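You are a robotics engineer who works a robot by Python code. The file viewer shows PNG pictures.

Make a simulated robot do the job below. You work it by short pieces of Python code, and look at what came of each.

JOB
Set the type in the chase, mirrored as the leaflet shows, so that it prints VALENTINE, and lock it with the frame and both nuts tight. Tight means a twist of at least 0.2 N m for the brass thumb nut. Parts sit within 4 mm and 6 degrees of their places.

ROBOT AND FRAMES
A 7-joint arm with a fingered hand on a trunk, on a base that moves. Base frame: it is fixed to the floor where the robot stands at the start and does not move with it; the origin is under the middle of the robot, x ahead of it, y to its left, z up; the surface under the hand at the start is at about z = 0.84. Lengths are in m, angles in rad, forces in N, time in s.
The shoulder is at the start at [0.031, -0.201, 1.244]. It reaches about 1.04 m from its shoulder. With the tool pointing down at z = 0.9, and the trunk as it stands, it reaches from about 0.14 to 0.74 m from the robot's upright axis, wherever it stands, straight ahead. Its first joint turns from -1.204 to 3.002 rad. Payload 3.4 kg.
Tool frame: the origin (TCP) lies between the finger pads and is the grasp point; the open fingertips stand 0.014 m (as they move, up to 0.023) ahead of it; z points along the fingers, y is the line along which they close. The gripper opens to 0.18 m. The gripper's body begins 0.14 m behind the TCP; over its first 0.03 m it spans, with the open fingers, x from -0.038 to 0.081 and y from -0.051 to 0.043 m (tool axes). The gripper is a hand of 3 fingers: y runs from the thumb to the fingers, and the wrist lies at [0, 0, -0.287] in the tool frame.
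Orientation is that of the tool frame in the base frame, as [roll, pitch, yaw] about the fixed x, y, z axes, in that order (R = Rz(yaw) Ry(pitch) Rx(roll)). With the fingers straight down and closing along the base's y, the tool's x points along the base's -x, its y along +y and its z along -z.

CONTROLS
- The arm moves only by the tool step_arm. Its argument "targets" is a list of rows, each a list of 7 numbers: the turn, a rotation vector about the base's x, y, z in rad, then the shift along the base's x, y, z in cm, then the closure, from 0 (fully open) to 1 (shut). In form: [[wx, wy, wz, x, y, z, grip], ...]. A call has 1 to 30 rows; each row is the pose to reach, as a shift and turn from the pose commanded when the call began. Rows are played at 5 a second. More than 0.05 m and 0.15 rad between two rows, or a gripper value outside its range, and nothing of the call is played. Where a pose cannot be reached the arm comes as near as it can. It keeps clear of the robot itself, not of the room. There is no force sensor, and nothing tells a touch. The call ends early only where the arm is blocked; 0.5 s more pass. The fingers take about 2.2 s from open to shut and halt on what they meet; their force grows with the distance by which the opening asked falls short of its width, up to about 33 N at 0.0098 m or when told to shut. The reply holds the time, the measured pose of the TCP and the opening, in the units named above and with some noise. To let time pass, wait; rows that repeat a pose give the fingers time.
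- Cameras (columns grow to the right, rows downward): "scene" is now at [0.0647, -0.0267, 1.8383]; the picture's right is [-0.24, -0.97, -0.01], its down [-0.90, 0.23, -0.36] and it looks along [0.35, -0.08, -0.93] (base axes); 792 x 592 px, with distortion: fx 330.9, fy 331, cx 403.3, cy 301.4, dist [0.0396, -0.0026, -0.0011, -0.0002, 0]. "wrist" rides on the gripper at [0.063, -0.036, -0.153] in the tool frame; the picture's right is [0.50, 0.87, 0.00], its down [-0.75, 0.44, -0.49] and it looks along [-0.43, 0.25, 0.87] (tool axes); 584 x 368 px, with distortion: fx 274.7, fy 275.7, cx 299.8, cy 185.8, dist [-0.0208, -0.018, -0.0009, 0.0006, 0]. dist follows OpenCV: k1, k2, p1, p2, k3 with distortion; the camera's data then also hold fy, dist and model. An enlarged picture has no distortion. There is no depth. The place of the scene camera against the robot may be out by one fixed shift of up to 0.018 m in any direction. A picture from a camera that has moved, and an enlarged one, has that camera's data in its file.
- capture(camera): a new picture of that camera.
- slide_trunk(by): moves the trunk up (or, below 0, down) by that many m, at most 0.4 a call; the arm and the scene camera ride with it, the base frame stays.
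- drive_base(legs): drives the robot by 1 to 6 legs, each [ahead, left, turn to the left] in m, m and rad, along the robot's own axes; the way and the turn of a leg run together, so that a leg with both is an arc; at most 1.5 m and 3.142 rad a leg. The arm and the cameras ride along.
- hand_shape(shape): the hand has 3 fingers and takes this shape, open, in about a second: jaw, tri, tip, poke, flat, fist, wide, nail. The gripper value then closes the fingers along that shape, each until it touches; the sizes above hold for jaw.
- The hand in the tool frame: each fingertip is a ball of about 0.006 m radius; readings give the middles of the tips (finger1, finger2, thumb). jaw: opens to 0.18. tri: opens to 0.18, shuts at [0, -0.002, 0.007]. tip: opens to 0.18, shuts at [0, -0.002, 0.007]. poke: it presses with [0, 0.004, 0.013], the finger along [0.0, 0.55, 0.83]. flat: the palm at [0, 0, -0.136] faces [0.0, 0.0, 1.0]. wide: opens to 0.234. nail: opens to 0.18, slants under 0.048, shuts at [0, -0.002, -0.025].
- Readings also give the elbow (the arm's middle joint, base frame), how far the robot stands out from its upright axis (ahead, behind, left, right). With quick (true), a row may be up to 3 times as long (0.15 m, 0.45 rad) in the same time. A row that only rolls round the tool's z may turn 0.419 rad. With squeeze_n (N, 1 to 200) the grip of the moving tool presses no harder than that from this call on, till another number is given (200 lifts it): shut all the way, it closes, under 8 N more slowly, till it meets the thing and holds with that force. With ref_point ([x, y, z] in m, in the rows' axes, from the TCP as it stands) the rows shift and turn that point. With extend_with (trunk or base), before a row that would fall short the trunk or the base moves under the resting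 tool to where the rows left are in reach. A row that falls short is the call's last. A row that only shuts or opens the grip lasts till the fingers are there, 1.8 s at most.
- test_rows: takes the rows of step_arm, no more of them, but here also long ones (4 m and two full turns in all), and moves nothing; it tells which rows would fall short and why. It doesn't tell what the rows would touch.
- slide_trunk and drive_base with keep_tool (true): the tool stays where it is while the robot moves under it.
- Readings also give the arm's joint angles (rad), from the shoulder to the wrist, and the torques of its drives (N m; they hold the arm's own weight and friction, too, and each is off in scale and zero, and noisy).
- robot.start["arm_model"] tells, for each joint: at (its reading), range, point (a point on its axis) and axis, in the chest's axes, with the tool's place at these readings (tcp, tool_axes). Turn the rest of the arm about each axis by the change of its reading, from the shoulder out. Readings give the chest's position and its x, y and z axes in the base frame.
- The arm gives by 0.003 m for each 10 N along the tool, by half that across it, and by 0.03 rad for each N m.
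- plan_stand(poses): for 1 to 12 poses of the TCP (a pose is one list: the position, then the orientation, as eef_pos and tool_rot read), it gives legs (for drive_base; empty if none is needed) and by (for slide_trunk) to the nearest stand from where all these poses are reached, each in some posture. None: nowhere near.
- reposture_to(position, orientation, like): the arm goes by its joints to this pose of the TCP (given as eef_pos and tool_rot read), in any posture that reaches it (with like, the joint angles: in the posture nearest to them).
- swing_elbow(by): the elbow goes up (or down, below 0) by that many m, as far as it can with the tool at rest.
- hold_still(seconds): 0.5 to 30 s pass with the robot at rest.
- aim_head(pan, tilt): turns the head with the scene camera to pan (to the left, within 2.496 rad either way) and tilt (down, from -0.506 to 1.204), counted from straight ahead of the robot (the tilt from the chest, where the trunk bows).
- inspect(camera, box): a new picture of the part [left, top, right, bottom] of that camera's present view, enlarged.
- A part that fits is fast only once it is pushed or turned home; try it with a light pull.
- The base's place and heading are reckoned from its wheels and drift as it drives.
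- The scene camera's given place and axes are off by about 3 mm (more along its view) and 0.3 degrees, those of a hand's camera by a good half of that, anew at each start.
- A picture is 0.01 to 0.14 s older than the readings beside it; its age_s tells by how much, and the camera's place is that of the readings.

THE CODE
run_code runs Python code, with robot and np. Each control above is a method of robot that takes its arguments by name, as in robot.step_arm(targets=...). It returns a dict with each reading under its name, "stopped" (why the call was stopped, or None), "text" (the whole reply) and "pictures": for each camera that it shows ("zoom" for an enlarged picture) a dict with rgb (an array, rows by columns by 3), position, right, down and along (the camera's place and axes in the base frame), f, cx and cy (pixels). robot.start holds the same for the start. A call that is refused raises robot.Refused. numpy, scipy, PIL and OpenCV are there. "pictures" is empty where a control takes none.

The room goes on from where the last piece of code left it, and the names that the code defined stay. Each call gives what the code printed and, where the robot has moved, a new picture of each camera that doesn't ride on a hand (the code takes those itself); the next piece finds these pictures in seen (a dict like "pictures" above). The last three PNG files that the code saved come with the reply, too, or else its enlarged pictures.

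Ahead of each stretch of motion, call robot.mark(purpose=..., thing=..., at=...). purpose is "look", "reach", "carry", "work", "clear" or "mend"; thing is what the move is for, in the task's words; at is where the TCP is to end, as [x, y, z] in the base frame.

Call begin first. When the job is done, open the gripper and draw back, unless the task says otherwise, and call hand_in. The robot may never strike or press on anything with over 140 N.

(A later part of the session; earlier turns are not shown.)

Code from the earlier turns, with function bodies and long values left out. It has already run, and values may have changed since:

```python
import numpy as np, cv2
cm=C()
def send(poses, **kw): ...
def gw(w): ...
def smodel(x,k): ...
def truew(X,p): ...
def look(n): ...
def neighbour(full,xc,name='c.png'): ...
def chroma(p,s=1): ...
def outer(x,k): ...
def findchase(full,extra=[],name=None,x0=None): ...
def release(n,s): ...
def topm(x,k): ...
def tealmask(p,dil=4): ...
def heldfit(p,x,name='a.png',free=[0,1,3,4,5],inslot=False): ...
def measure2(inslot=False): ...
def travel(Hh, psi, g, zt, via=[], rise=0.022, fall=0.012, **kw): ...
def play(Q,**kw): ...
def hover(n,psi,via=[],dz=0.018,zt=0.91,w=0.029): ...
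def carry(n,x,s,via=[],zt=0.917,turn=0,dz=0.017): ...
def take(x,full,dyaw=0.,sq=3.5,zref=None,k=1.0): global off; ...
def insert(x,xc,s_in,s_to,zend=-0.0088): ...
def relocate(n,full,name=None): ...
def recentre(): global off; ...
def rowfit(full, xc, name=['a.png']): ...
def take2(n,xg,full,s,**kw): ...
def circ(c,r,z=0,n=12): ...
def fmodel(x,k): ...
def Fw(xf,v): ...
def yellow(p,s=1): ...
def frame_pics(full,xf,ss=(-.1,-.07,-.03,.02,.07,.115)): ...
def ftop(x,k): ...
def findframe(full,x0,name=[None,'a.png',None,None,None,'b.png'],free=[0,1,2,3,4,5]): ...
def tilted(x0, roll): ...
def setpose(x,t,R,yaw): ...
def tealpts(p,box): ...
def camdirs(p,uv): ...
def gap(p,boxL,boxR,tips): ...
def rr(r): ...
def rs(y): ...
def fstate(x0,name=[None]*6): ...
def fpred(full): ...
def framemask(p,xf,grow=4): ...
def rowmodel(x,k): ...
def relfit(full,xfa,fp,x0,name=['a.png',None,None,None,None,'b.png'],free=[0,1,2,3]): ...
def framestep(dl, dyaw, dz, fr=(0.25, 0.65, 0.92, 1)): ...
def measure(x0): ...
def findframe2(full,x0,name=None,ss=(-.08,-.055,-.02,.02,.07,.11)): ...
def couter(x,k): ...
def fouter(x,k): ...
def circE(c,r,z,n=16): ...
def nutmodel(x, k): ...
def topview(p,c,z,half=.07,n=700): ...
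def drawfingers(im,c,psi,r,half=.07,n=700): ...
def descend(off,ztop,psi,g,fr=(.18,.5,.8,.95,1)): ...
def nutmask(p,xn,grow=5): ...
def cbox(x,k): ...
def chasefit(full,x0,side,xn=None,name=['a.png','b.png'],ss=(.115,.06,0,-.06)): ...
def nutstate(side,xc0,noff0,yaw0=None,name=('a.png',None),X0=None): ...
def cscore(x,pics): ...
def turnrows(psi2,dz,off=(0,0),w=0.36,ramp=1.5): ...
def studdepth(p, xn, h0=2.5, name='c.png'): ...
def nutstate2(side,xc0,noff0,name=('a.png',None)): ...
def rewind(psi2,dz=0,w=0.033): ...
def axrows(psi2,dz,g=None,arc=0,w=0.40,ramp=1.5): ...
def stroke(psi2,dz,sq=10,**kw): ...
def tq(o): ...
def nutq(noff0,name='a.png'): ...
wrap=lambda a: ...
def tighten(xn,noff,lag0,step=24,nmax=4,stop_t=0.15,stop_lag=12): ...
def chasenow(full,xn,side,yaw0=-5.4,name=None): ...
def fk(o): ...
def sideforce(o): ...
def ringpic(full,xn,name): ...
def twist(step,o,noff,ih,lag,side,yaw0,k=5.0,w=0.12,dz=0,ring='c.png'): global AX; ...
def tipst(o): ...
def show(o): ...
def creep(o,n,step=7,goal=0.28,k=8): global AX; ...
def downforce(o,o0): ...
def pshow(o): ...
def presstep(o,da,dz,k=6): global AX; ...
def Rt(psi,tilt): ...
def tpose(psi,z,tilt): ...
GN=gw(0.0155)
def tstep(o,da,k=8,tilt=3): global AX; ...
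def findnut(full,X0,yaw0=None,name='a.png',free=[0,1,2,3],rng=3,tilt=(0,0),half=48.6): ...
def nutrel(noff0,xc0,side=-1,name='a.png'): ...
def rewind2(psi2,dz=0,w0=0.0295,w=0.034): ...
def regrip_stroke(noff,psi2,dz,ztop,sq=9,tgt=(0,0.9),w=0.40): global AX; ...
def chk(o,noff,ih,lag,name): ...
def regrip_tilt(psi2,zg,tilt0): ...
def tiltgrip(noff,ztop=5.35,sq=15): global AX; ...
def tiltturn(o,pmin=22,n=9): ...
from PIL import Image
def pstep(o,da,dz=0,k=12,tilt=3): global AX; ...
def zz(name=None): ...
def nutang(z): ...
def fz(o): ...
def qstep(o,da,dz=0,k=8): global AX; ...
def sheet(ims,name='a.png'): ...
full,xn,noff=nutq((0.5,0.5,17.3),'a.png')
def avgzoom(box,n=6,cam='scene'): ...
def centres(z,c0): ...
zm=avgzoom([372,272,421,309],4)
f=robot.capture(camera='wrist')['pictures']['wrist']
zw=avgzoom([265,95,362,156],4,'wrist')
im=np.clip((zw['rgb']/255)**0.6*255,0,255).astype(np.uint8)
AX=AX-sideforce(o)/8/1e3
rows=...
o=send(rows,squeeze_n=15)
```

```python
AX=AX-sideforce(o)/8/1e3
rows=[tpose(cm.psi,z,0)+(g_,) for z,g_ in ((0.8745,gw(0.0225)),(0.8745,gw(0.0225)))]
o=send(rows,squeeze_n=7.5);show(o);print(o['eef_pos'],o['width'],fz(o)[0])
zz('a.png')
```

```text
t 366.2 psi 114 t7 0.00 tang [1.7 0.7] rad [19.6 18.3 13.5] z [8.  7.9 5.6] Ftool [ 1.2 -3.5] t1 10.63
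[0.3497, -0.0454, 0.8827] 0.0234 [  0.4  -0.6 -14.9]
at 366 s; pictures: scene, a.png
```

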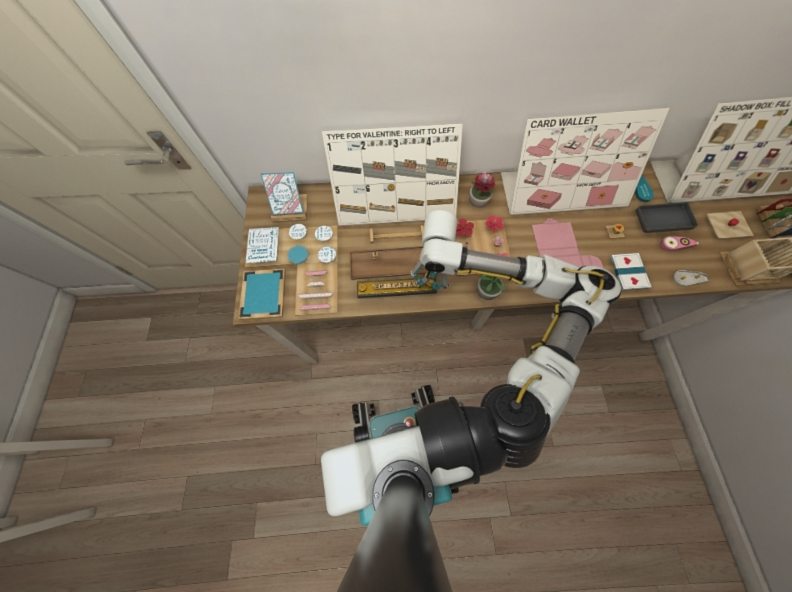

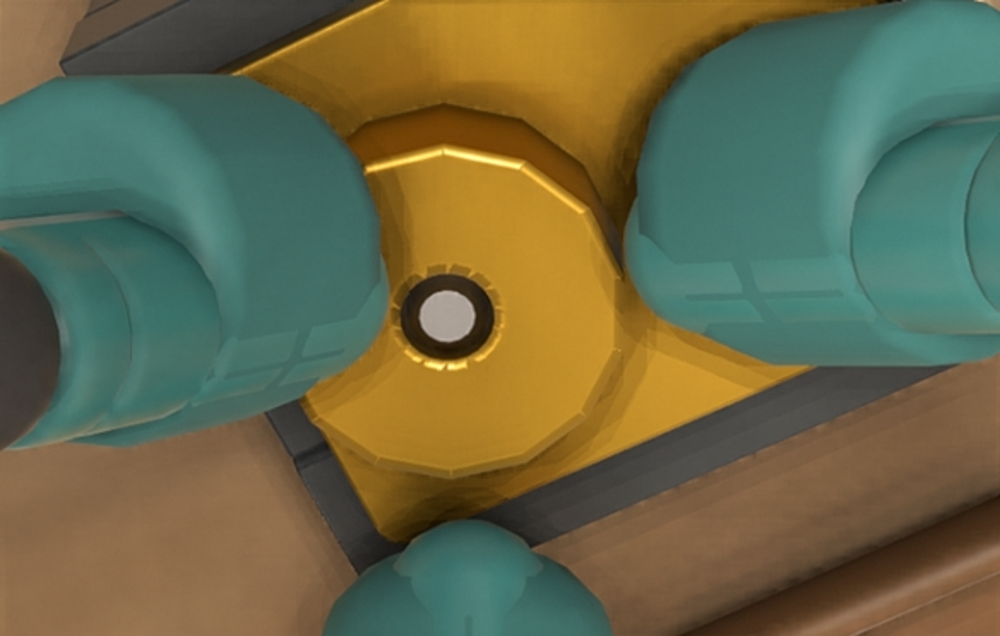

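```python
AX=np.array([0.3460,-0.0452])+(cm.R@np.array([0.05,0.82,0])/1e3)[:2]
o=send([tpose(cm.psi,0.886,0)+(gw(0.0225),)]);show(o);print(o['eef_pos'],o['width'],fz(o)[0])
full,xn,noff=nutq((0.2,0.5,16.5),'a.png')
```

```text
t 367.1 psi 114 t7 0.04 tang [ 0.3 -0.8] rad [18.4 17.1 20.7] z [8.5 7.5 7.7] Ftool [ 0.1 -0.7] t1 16.78
[0.3466, -0.0461, 0.8864] 0.0219 [-0.5  1.1 -0. ]
fit n [360] med res 0.14 x [349.0471 -45.4073 867.482   -9.3994  -0.0525   0.3346  26.       9.       7.    ] sd [0.0222 0.0169 0.0659 0.1991 0.1221 0.0909]
nut top in tool [ 0.42  1.28 16.87] tp [ 0.348  -0.0463  0.8843]
stud depth 0.25 nut yaw 16.3 in hand 5.2
at 367 s; pictures: scene, a.png
```

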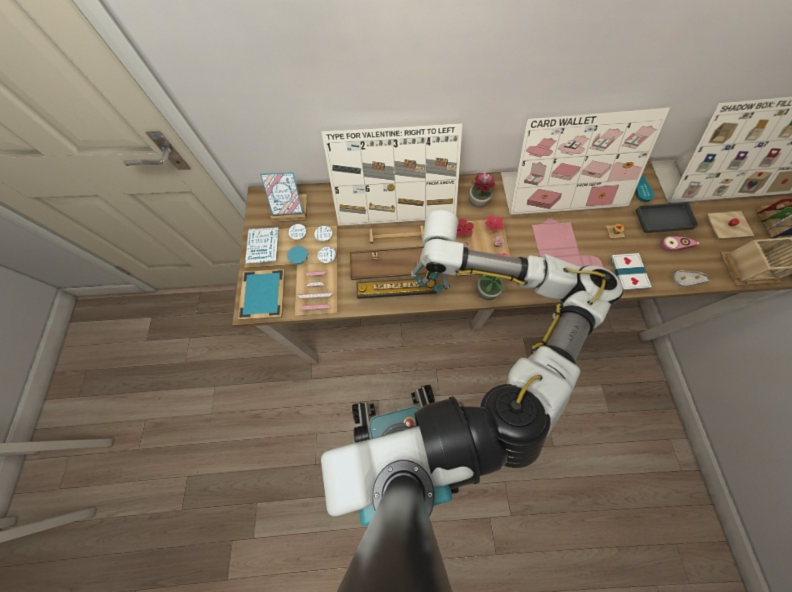

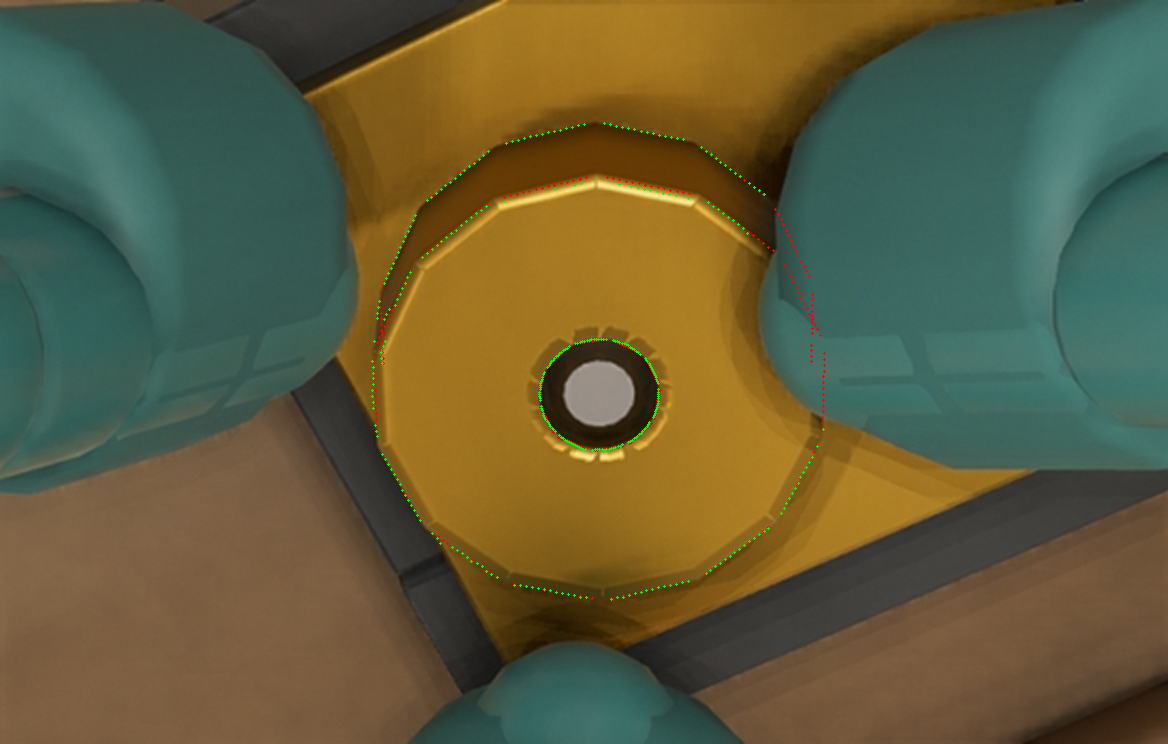

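```python
ofree=o
AX=AX+(cm.R@np.array([noff[0]-0.2,noff[1]-0.9,0])/1e3)[:2]
rows=[tpose(cm.psi,z,0)+(g_,) for z,g_ in ((0.8805,gw(0.0225)),(0.8775,gw(0.0225)),(0.8765,GN),(0.8745,GN),(0.872,GN))]
o=send(rows,squeeze_n=7.5);show(o);print(o['eef_pos'],o['width'],fz(o)[0])
zz('a.png')
```

```text
t 368.7 psi 114 t7 -0.07 tang [-0. -1.] rad [16.  15.5 17.5] z [6.6 6.4 6.3] Ftool [ 2.4 -1. ] t1 11.79
[0.3476, -0.0457, 0.8768] 0.0228 [  2.3   0.4 -13. ]
at 369 s; pictures: scene, a.png
```

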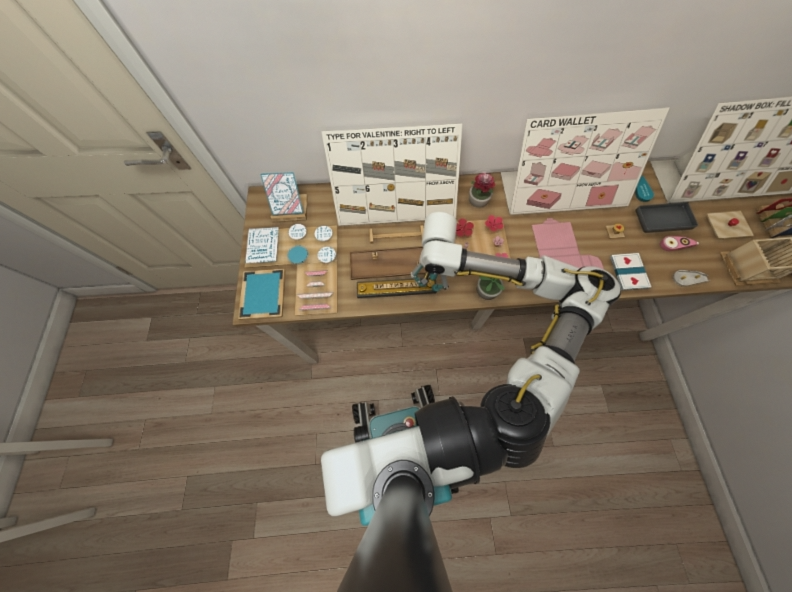

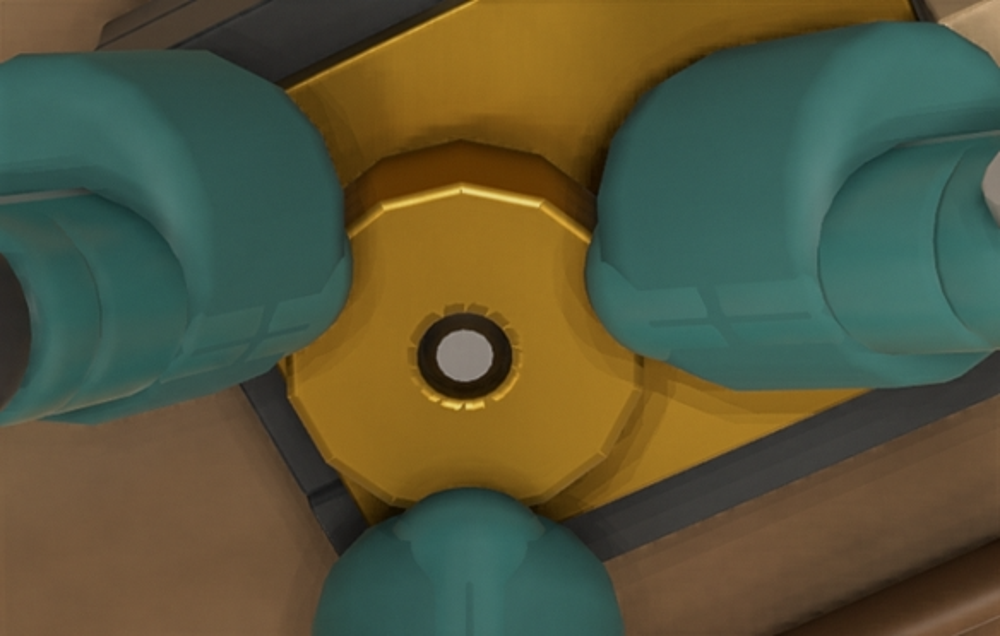

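```python
def qstep(o,da,dz=0,k=8,sq=None,F0=0):
    global AX
    AX=AX-(sideforce(o)-(cm.R@np.array([F0,0,0]))[:2])/k/1e3;a=cm.psi-da
    o=send([tpose(a,cm.p[2]+dz/1e3,0)+(cm.g,)],**({} if sq is None else dict(squeeze_n=sq)));cm.psi=a;show(o);print('   z',o['eef_pos'],o['width'],fz(o)[0]);return o
ims=[zz()[1]]
for i in range(3):
    o=qstep(o,9,-1,sq=10,F0=2);ims.append(zz()[1])
    if o['joint torques'][6]<0.06*(i+1): break
sheet(ims)
```

```text
t 369.6 psi 105 t7 0.12 tang [-2.  -2.2] rad [16.4 13.8 16.7] z [7.2 6.4 6.4] Ftool [ 4.6 -1.3] t1 10.51
   z [0.3489, -0.0461, 0.8776] 0.0235 [  0.7   1.7 -14.3]
t 370.4 psi 96 t7 0.12 tang [-2.1  1.9] rad [18.2 15.4 18.4] z [6.8 5.7 6.7] Ftool [5.4 0.8] t1 11.2
   z [0.3461, -0.047, 0.8754] 0.0243 [  2.4   2.9 -13.2]
t 371.1 psi 87 t7 0.21 tang [-5.6  0.2] rad [20.7 14.8 18.4] z [6.2 5.7 6.7] Ftool [6.2 1.5] t1 11.14
   z [0.3472, -0.0482, 0.8747] 0.0247 [  5.1   4.8 -15.9]
at 371 s; pictures: scene, a.png
```

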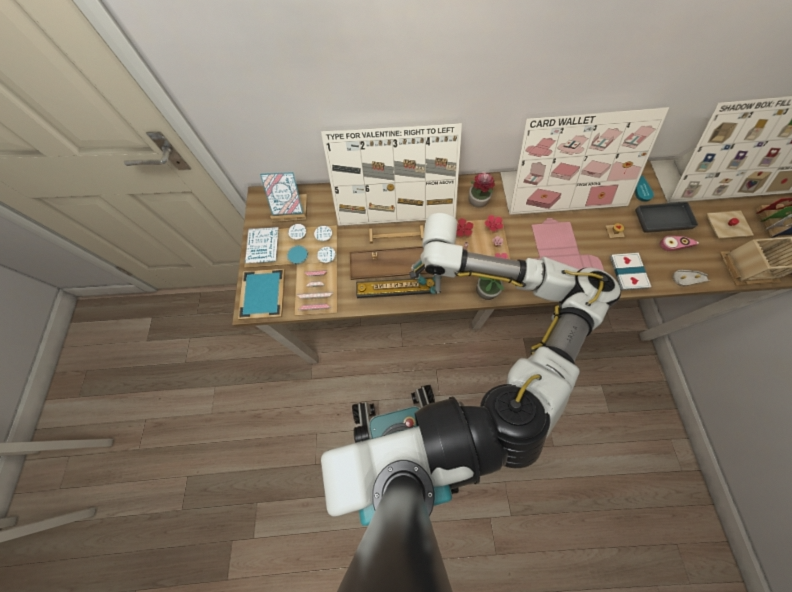

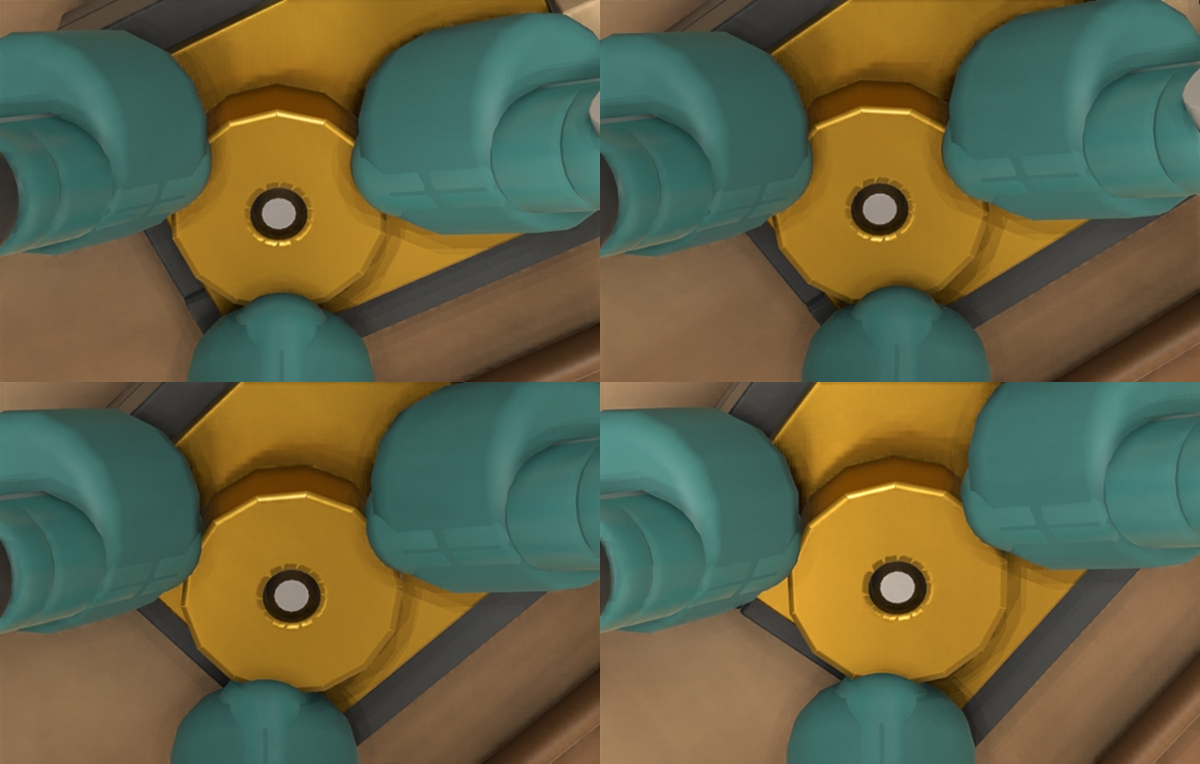

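```python
ims=[ims[-1]];pk=0
for i in range(5):
    o=qstep(o,7,0.7 if i<2 else 0,sq=13,F0=3);ims.append(zz()[1])
    t=o['joint torques'][6];s,r,z=tipst(o)
    if t<pk-0.1 or abs(s).max()>10 or r.min()<7 or t>0.6: break
    pk=max(pk,t)
sheet(ims)
```

```text
t 371.8 psi 80 t7 0.10 tang [-5.  -1.6] rad [19.6 15.2 16.4] z [6.2 5.8 7.4] Ftool [ 5.4 -0.4] t1 11.75
   z [0.3456, -0.0486, 0.8747] 0.0246 [  3.7   4.1 -13.4]
t 372.6 psi 73 t7 0.07 tang [-6.7 -3.3] rad [17.7 16.2 16. ] z [6.1 5.6 6.3] Ftool [3.6 0.1] t1 11.7
   z [0.3448, -0.0481, 0.8742] 0.0248 [  4.3   1.6 -13.9]
t 373.4 psi 66 t7 0.07 tang [-8.3 -5. ] rad [16.1 15.2 16.2] z [6.  6.7 6.1] Ftool [1.7 0.4] t1 12.9
   z [0.345, -0.0468, 0.8741] 0.0241 [  3.1   0.1 -10.6]
t 374.2 psi 59 t7 0.12 tang [-10.9  -7.4] rad [15.7 15.2 16.2] z [6.  5.9 6.1] Ftool [2.5 2.1] t1 13.25
   z [0.3446, -0.0466, 0.874] 0.0238 [  5.4  -0.5 -11.6]
at 374 s; pictures: scene, a.png
```

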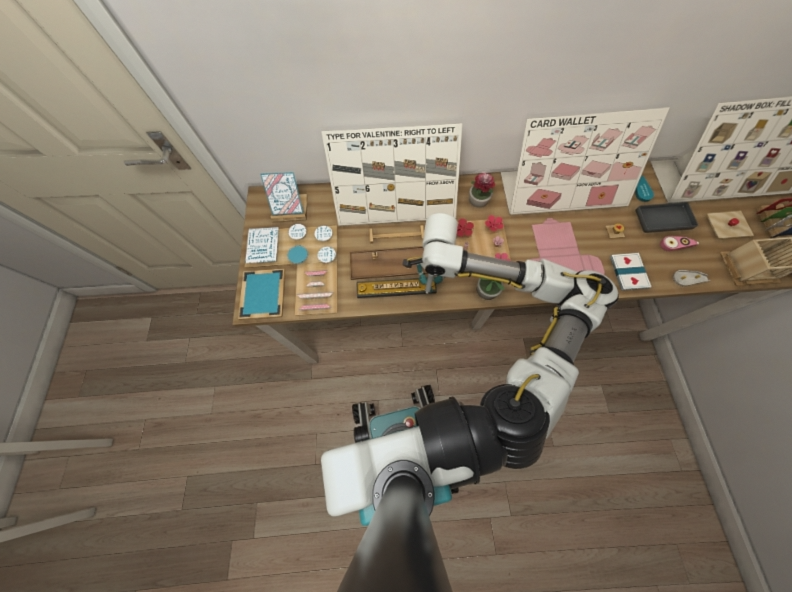

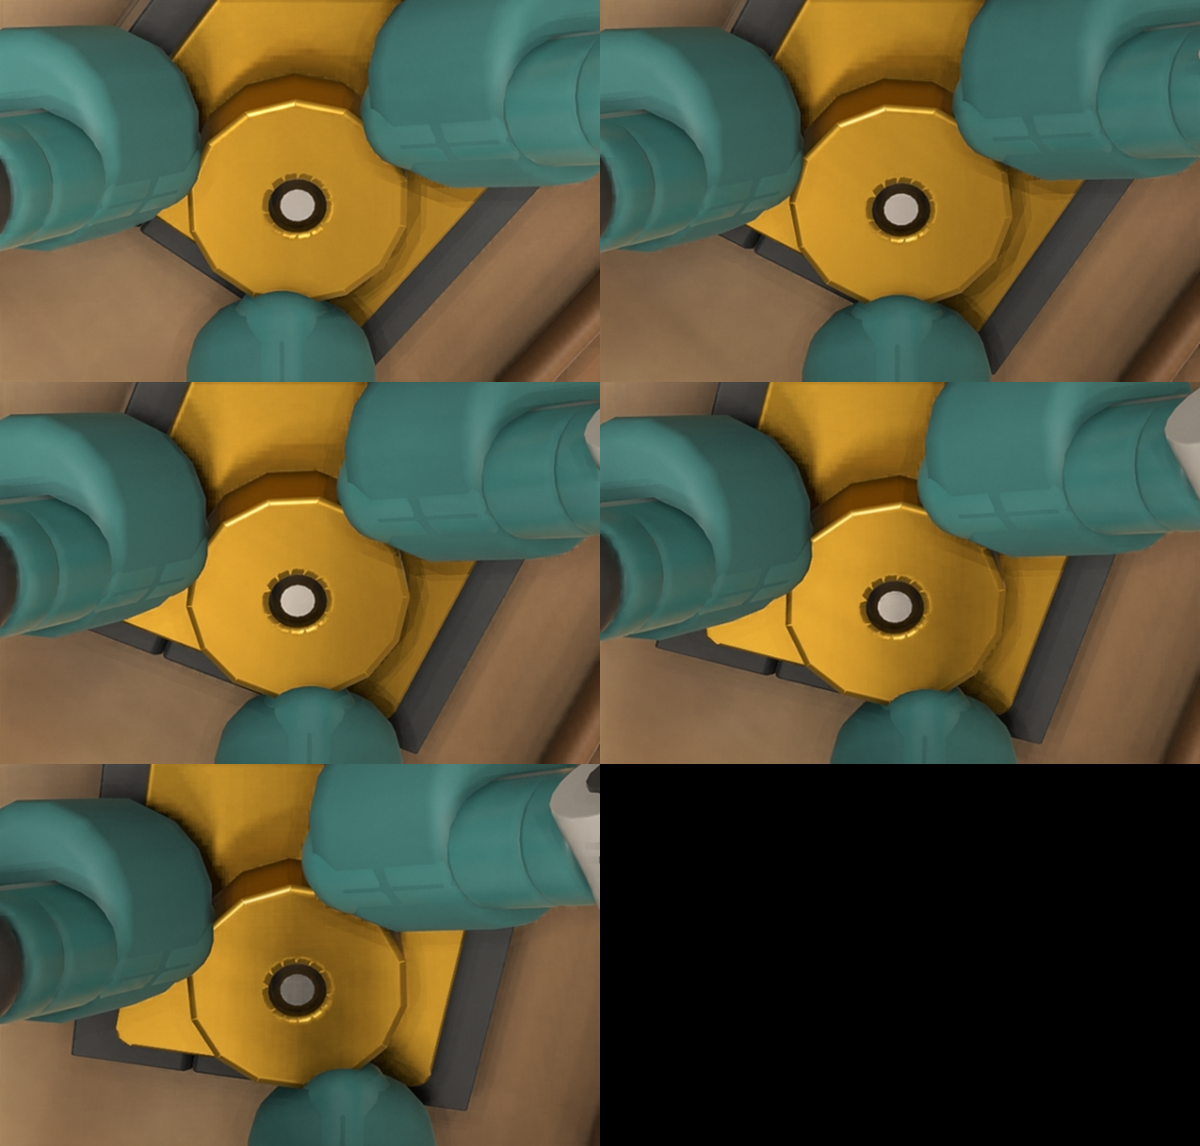

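```python
ims=[ims[-1]];pk=0
for i in range(3):
    o=qstep(o,7,0,F0=3);ims.append(zz()[1])
    t=o['joint torques'][6];s,r,z=tipst(o)
    if t<pk+0.02 or abs(s).max()>14 or r.min()<7 or t>0.6: break
    pk=max(pk,t)
sheet(ims)
```

```text
t 374.9 psi 52 t7 0.19 tang [-10.9 -10.4] rad [14.  14.9 16.2] z [6.1 6.3 6.1] Ftool [3.1 1.7] t1 13.41
   z [0.3436, -0.0453, 0.8739] 0.0233 [  6.2  -0.3 -11.8]
t 375.6 psi 45 t7 0.17 tang [-13.3 -12.1] rad [13.4 13.3 16.2] z [5.  6.  6.1] Ftool [2.9 2.9] t1 13.83
   z [0.3428, -0.0455, 0.8745] 0.0227 [  6.7  -1.3 -11.5]
at 376 s; pictures: scene, a.png
```

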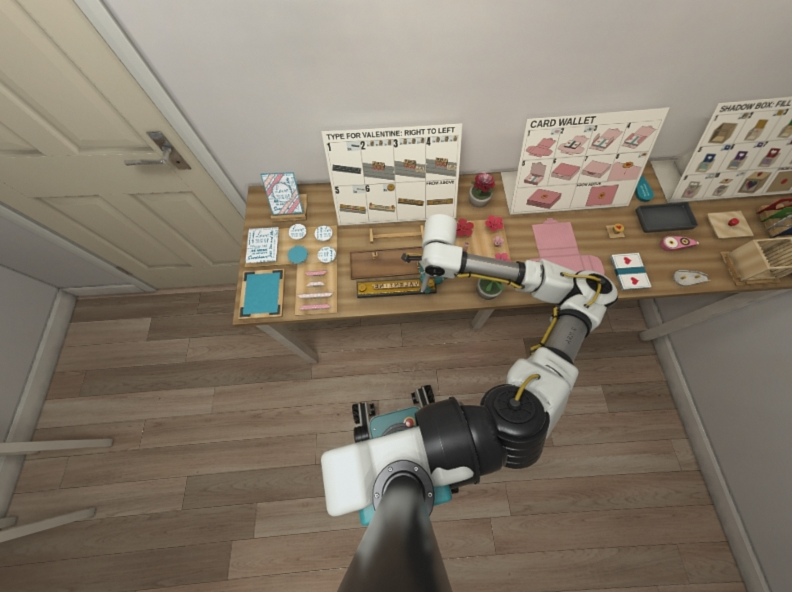

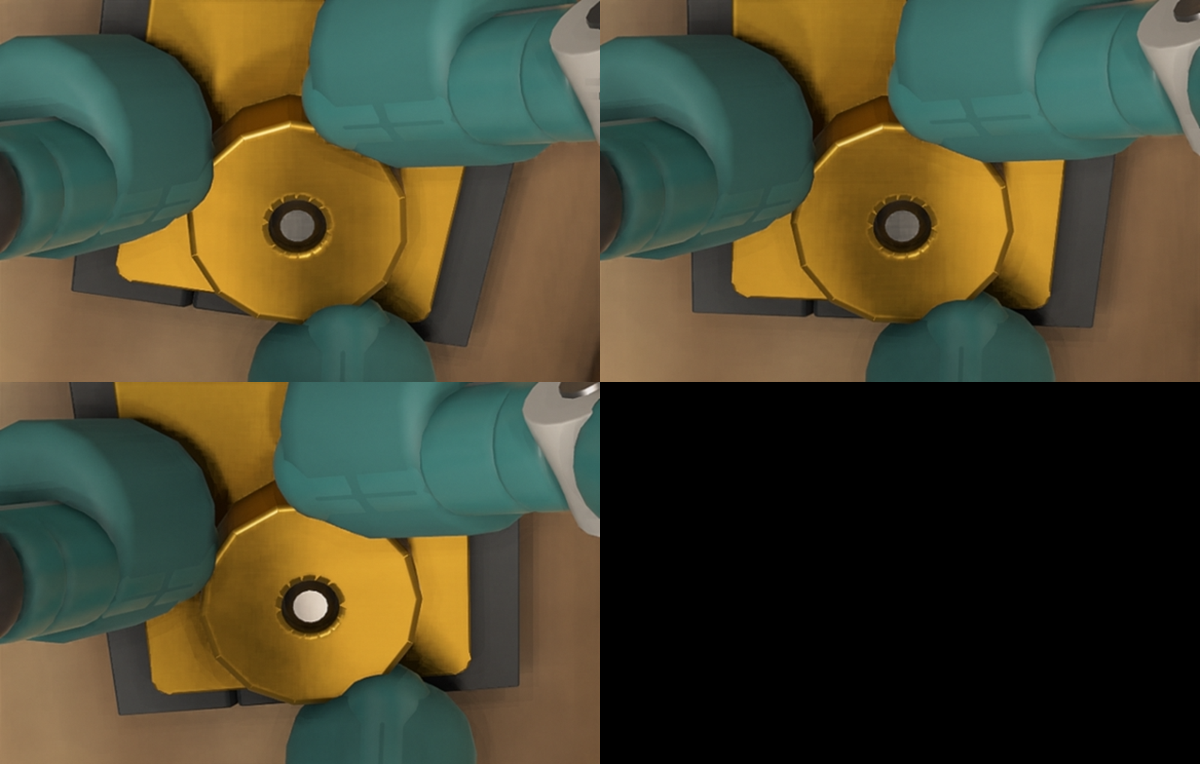

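```python
robot.mark(purpose='clear',thing='second thumb nut',at=[0.345,-0.045,0.892])
rows=[tpose(cm.psi,z,0)+(g_,) for z,g_ in ((0.875,gw(0.040)),(0.882,gw(0.044)),(0.892,gw(0.044)))]
o=send(rows);show(o);print(o['eef_pos'],o['width'])
full,xn,noff=nutq((1,0.9,22.5),'a.png')
ringpic(full,xn,'b.png')
print('chase yaw',chasenow(full,xn,-1,-10.3))
```

```text
t 376.8 psi 45 t7 -0.01 tang [-0.4  0.3] rad [29.  28.7 28.3] z [7.7 7.3 6.5] Ftool [-0.6 -0.5] t1 16.85
[0.3456, -0.0459, 0.8921] 0.0442
fit n [365] med res 0.17 x [346.7452 -49.0217 865.9896  -9.6492   0.0521  -0.1153  26.       9.       7.    ] sd [0.0092 0.0284 0.0721 0.1967 0.1047 0.1093]
nut top in tool [ 0.46  0.63 22.94] tp [ 0.3459 -0.0489  0.8889]
stud depth 0.15 nut yaw 16.1 in hand 22.5
chase yaw -9.873103552566596
at 377 s; pictures: scene, a.png, b.png
```

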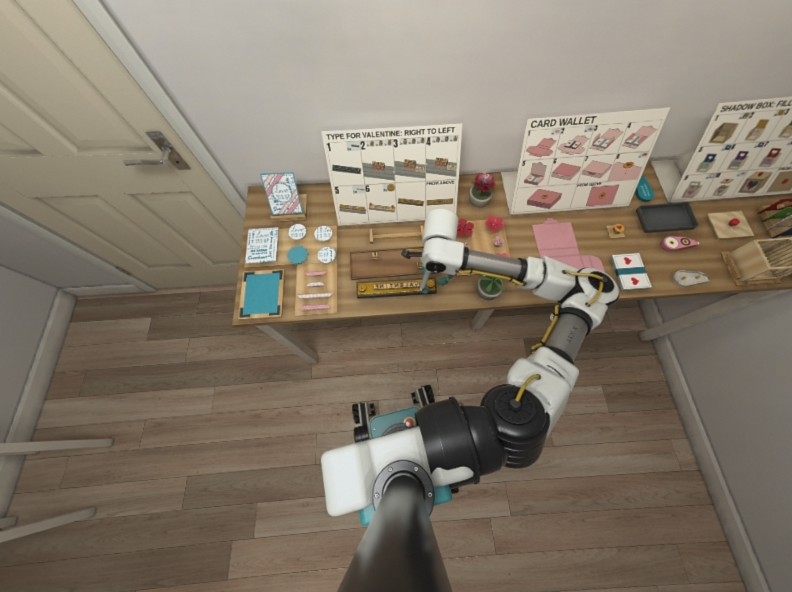

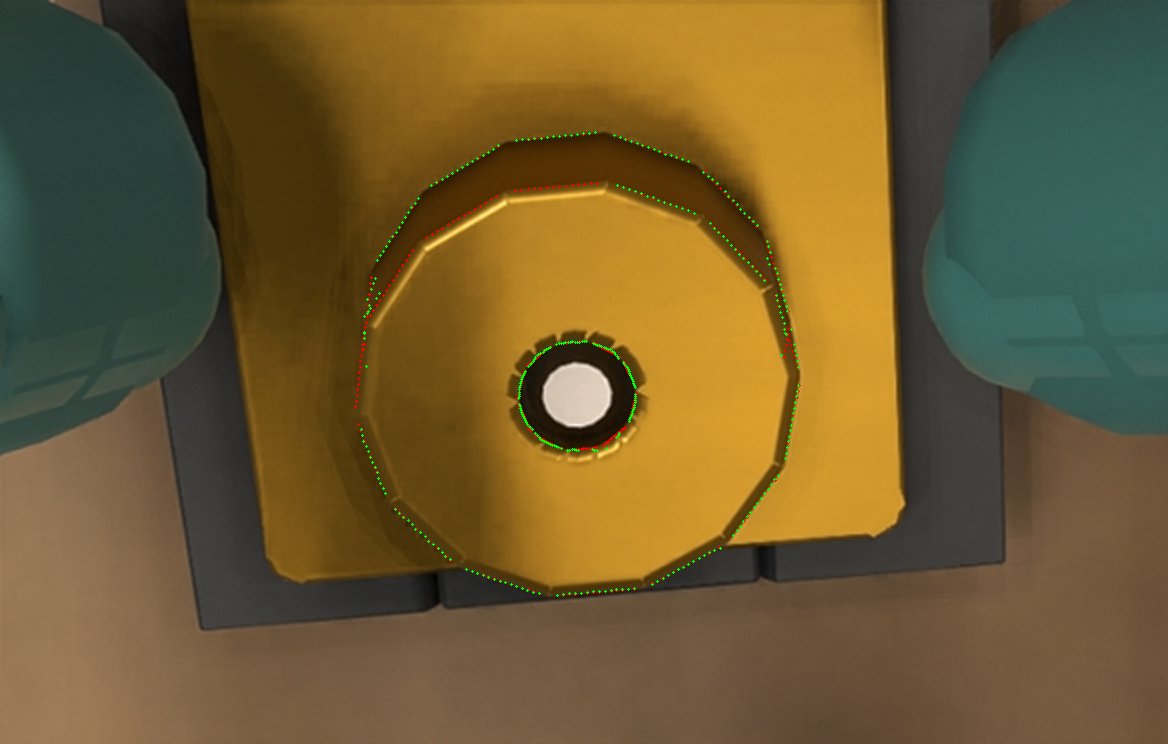

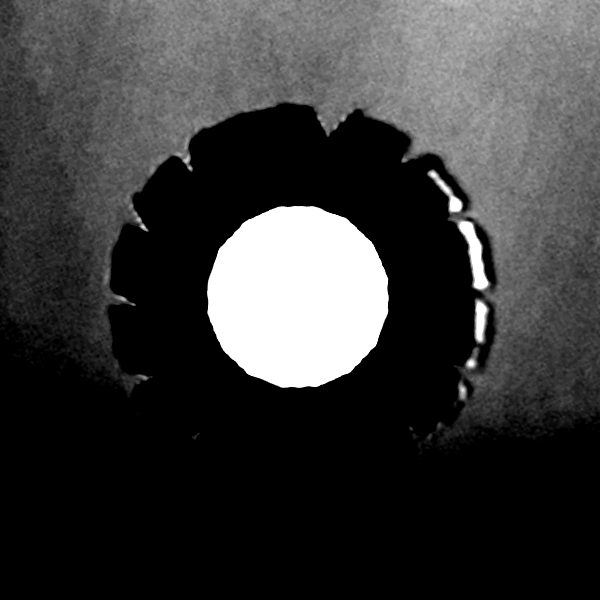

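```python
p0=cm.p.copy();p1=np.array([0.29,-0.10,1.03])
robot.mark(purpose='clear',thing='locked chase',at=[float(v) for v in p1])
rows=[]
for f,fx,w in ((0.12,0.0,0.05),(0.36,0.08,0.07),(0.62,0.35,0.10),(0.84,0.7,0.13),(0.96,0.93,0.16),(1,1,0.18)):
    p=p0.copy();p[:2]+=(p1-p0)[:2]*fx;p[2]+=(p1-p0)[2]*f;rows.append((p,cm.R,gw(w)))
o=send(rows);print(o['eef_pos'],o['width'])
z=robot.inspect(camera='scene',box=[345,250,450,310])['pictures']['zoom']
Image.fromarray(z['rgb']).resize((1400,int(1400*z['rgb'].shape[0]/z['rgb'].shape[1])),Image.BICUBIC).save('a.png')
z=robot.inspect(camera='scene',box=[320,118,470,230])['pictures']['zoom']
Image.fromarray(z['rgb']).resize((1400,int(1400*z['rgb'].shape[0]/z['rgb'].shape[1])),Image.BICUBIC).save('b.png')
z=robot.inspect(camera='scene',box=[225,150,560,335])['pictures']['zoom']
Image.fromarray(z['rgb']).resize((1400,int(1400*z['rgb'].shape[0]/z['rgb'].shape[1])),Image.BICUBIC).save('c.png')
```

```text
[0.2893, -0.0997, 1.0307] 0.1308
at 379 s; pictures: scene, a.png, b.png, c.png
```

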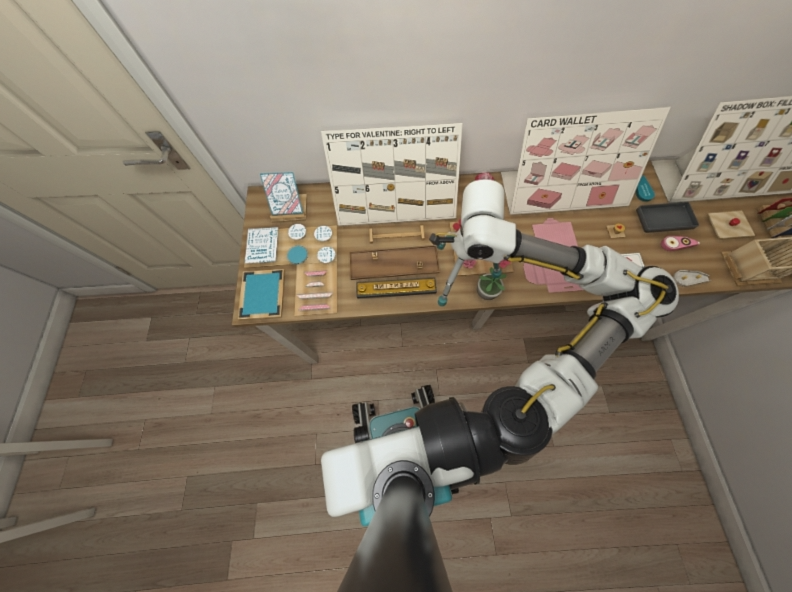

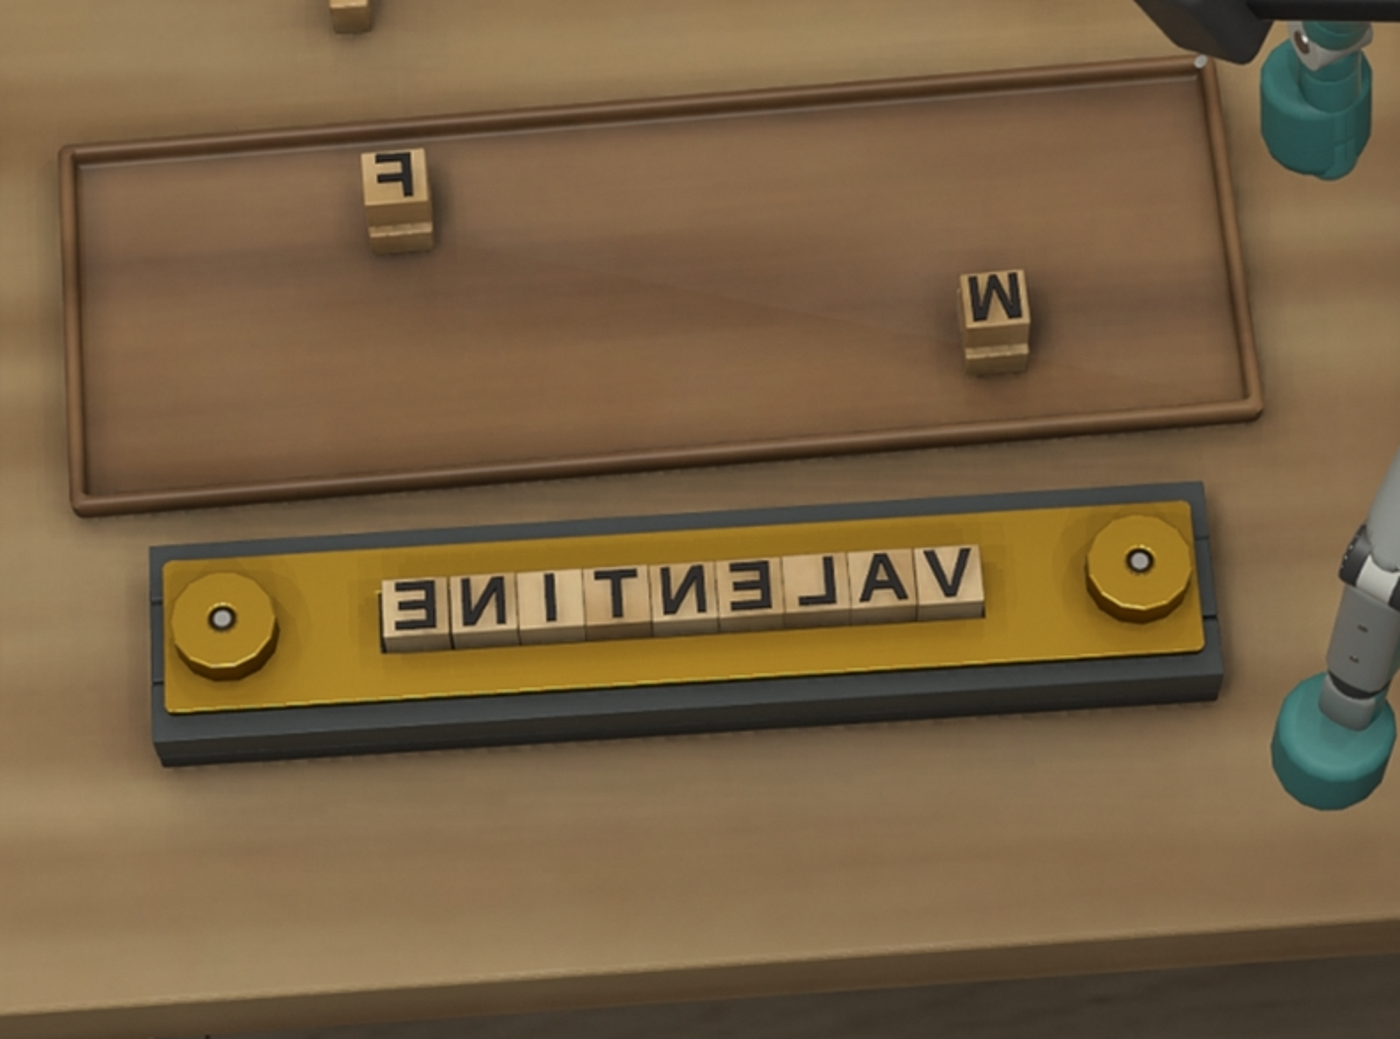

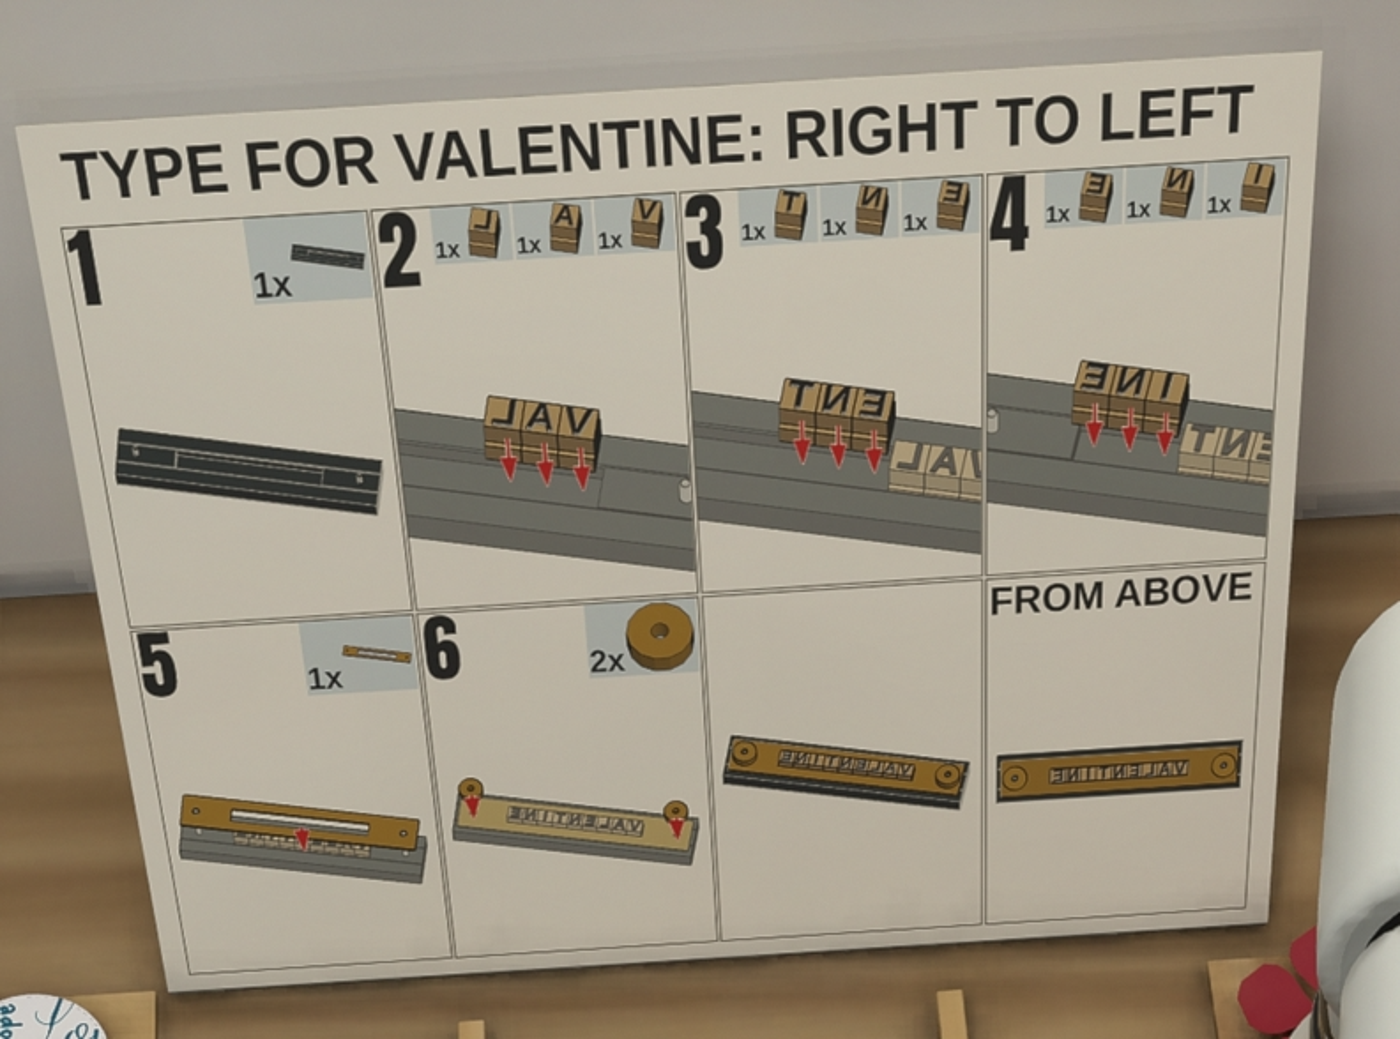

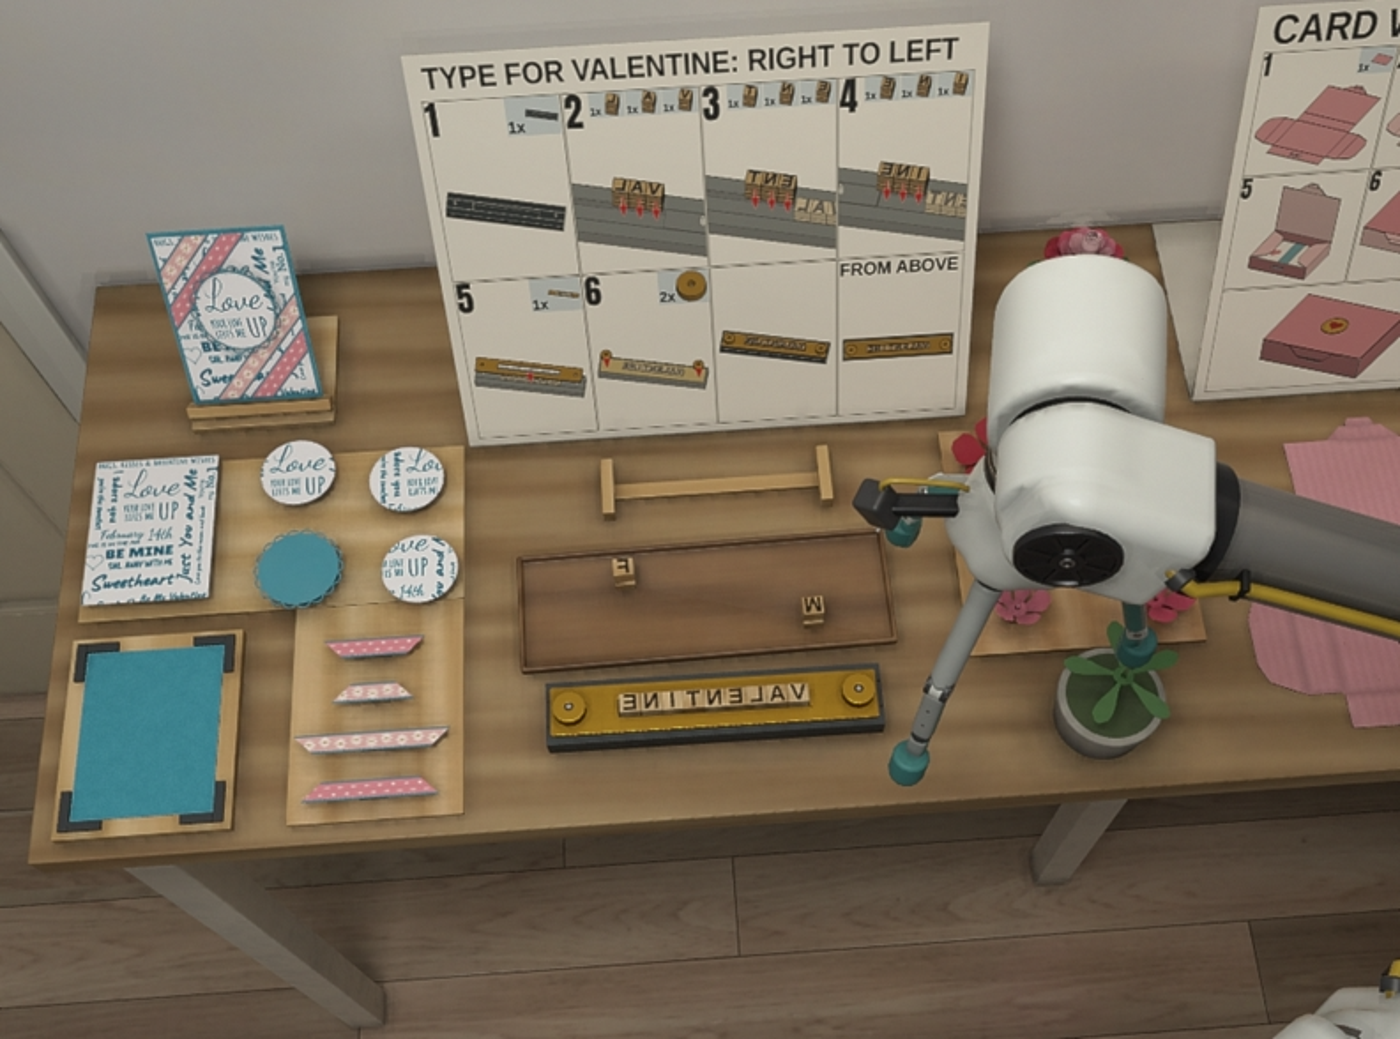

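```python
z=avgzoom([394,188,458,214],4)
im=Image.fromarray(z['rgb'].astype(np.uint8));print(im.size)
im.resize((1584,int(1584*im.size[1]/im.size[0])),Image.BICUBIC).save('a.png')
f=robot.capture(camera='wrist');print({k:f[k] for k in f if k in('eef_pos','width')})
Image.fromarray(f['pictures']['wrist']['rgb']).resize((1168,736),Image.BICUBIC).save('b.png')
```

```text
(792, 588)
{}
at 379 s; pictures: a.png, b.png
```

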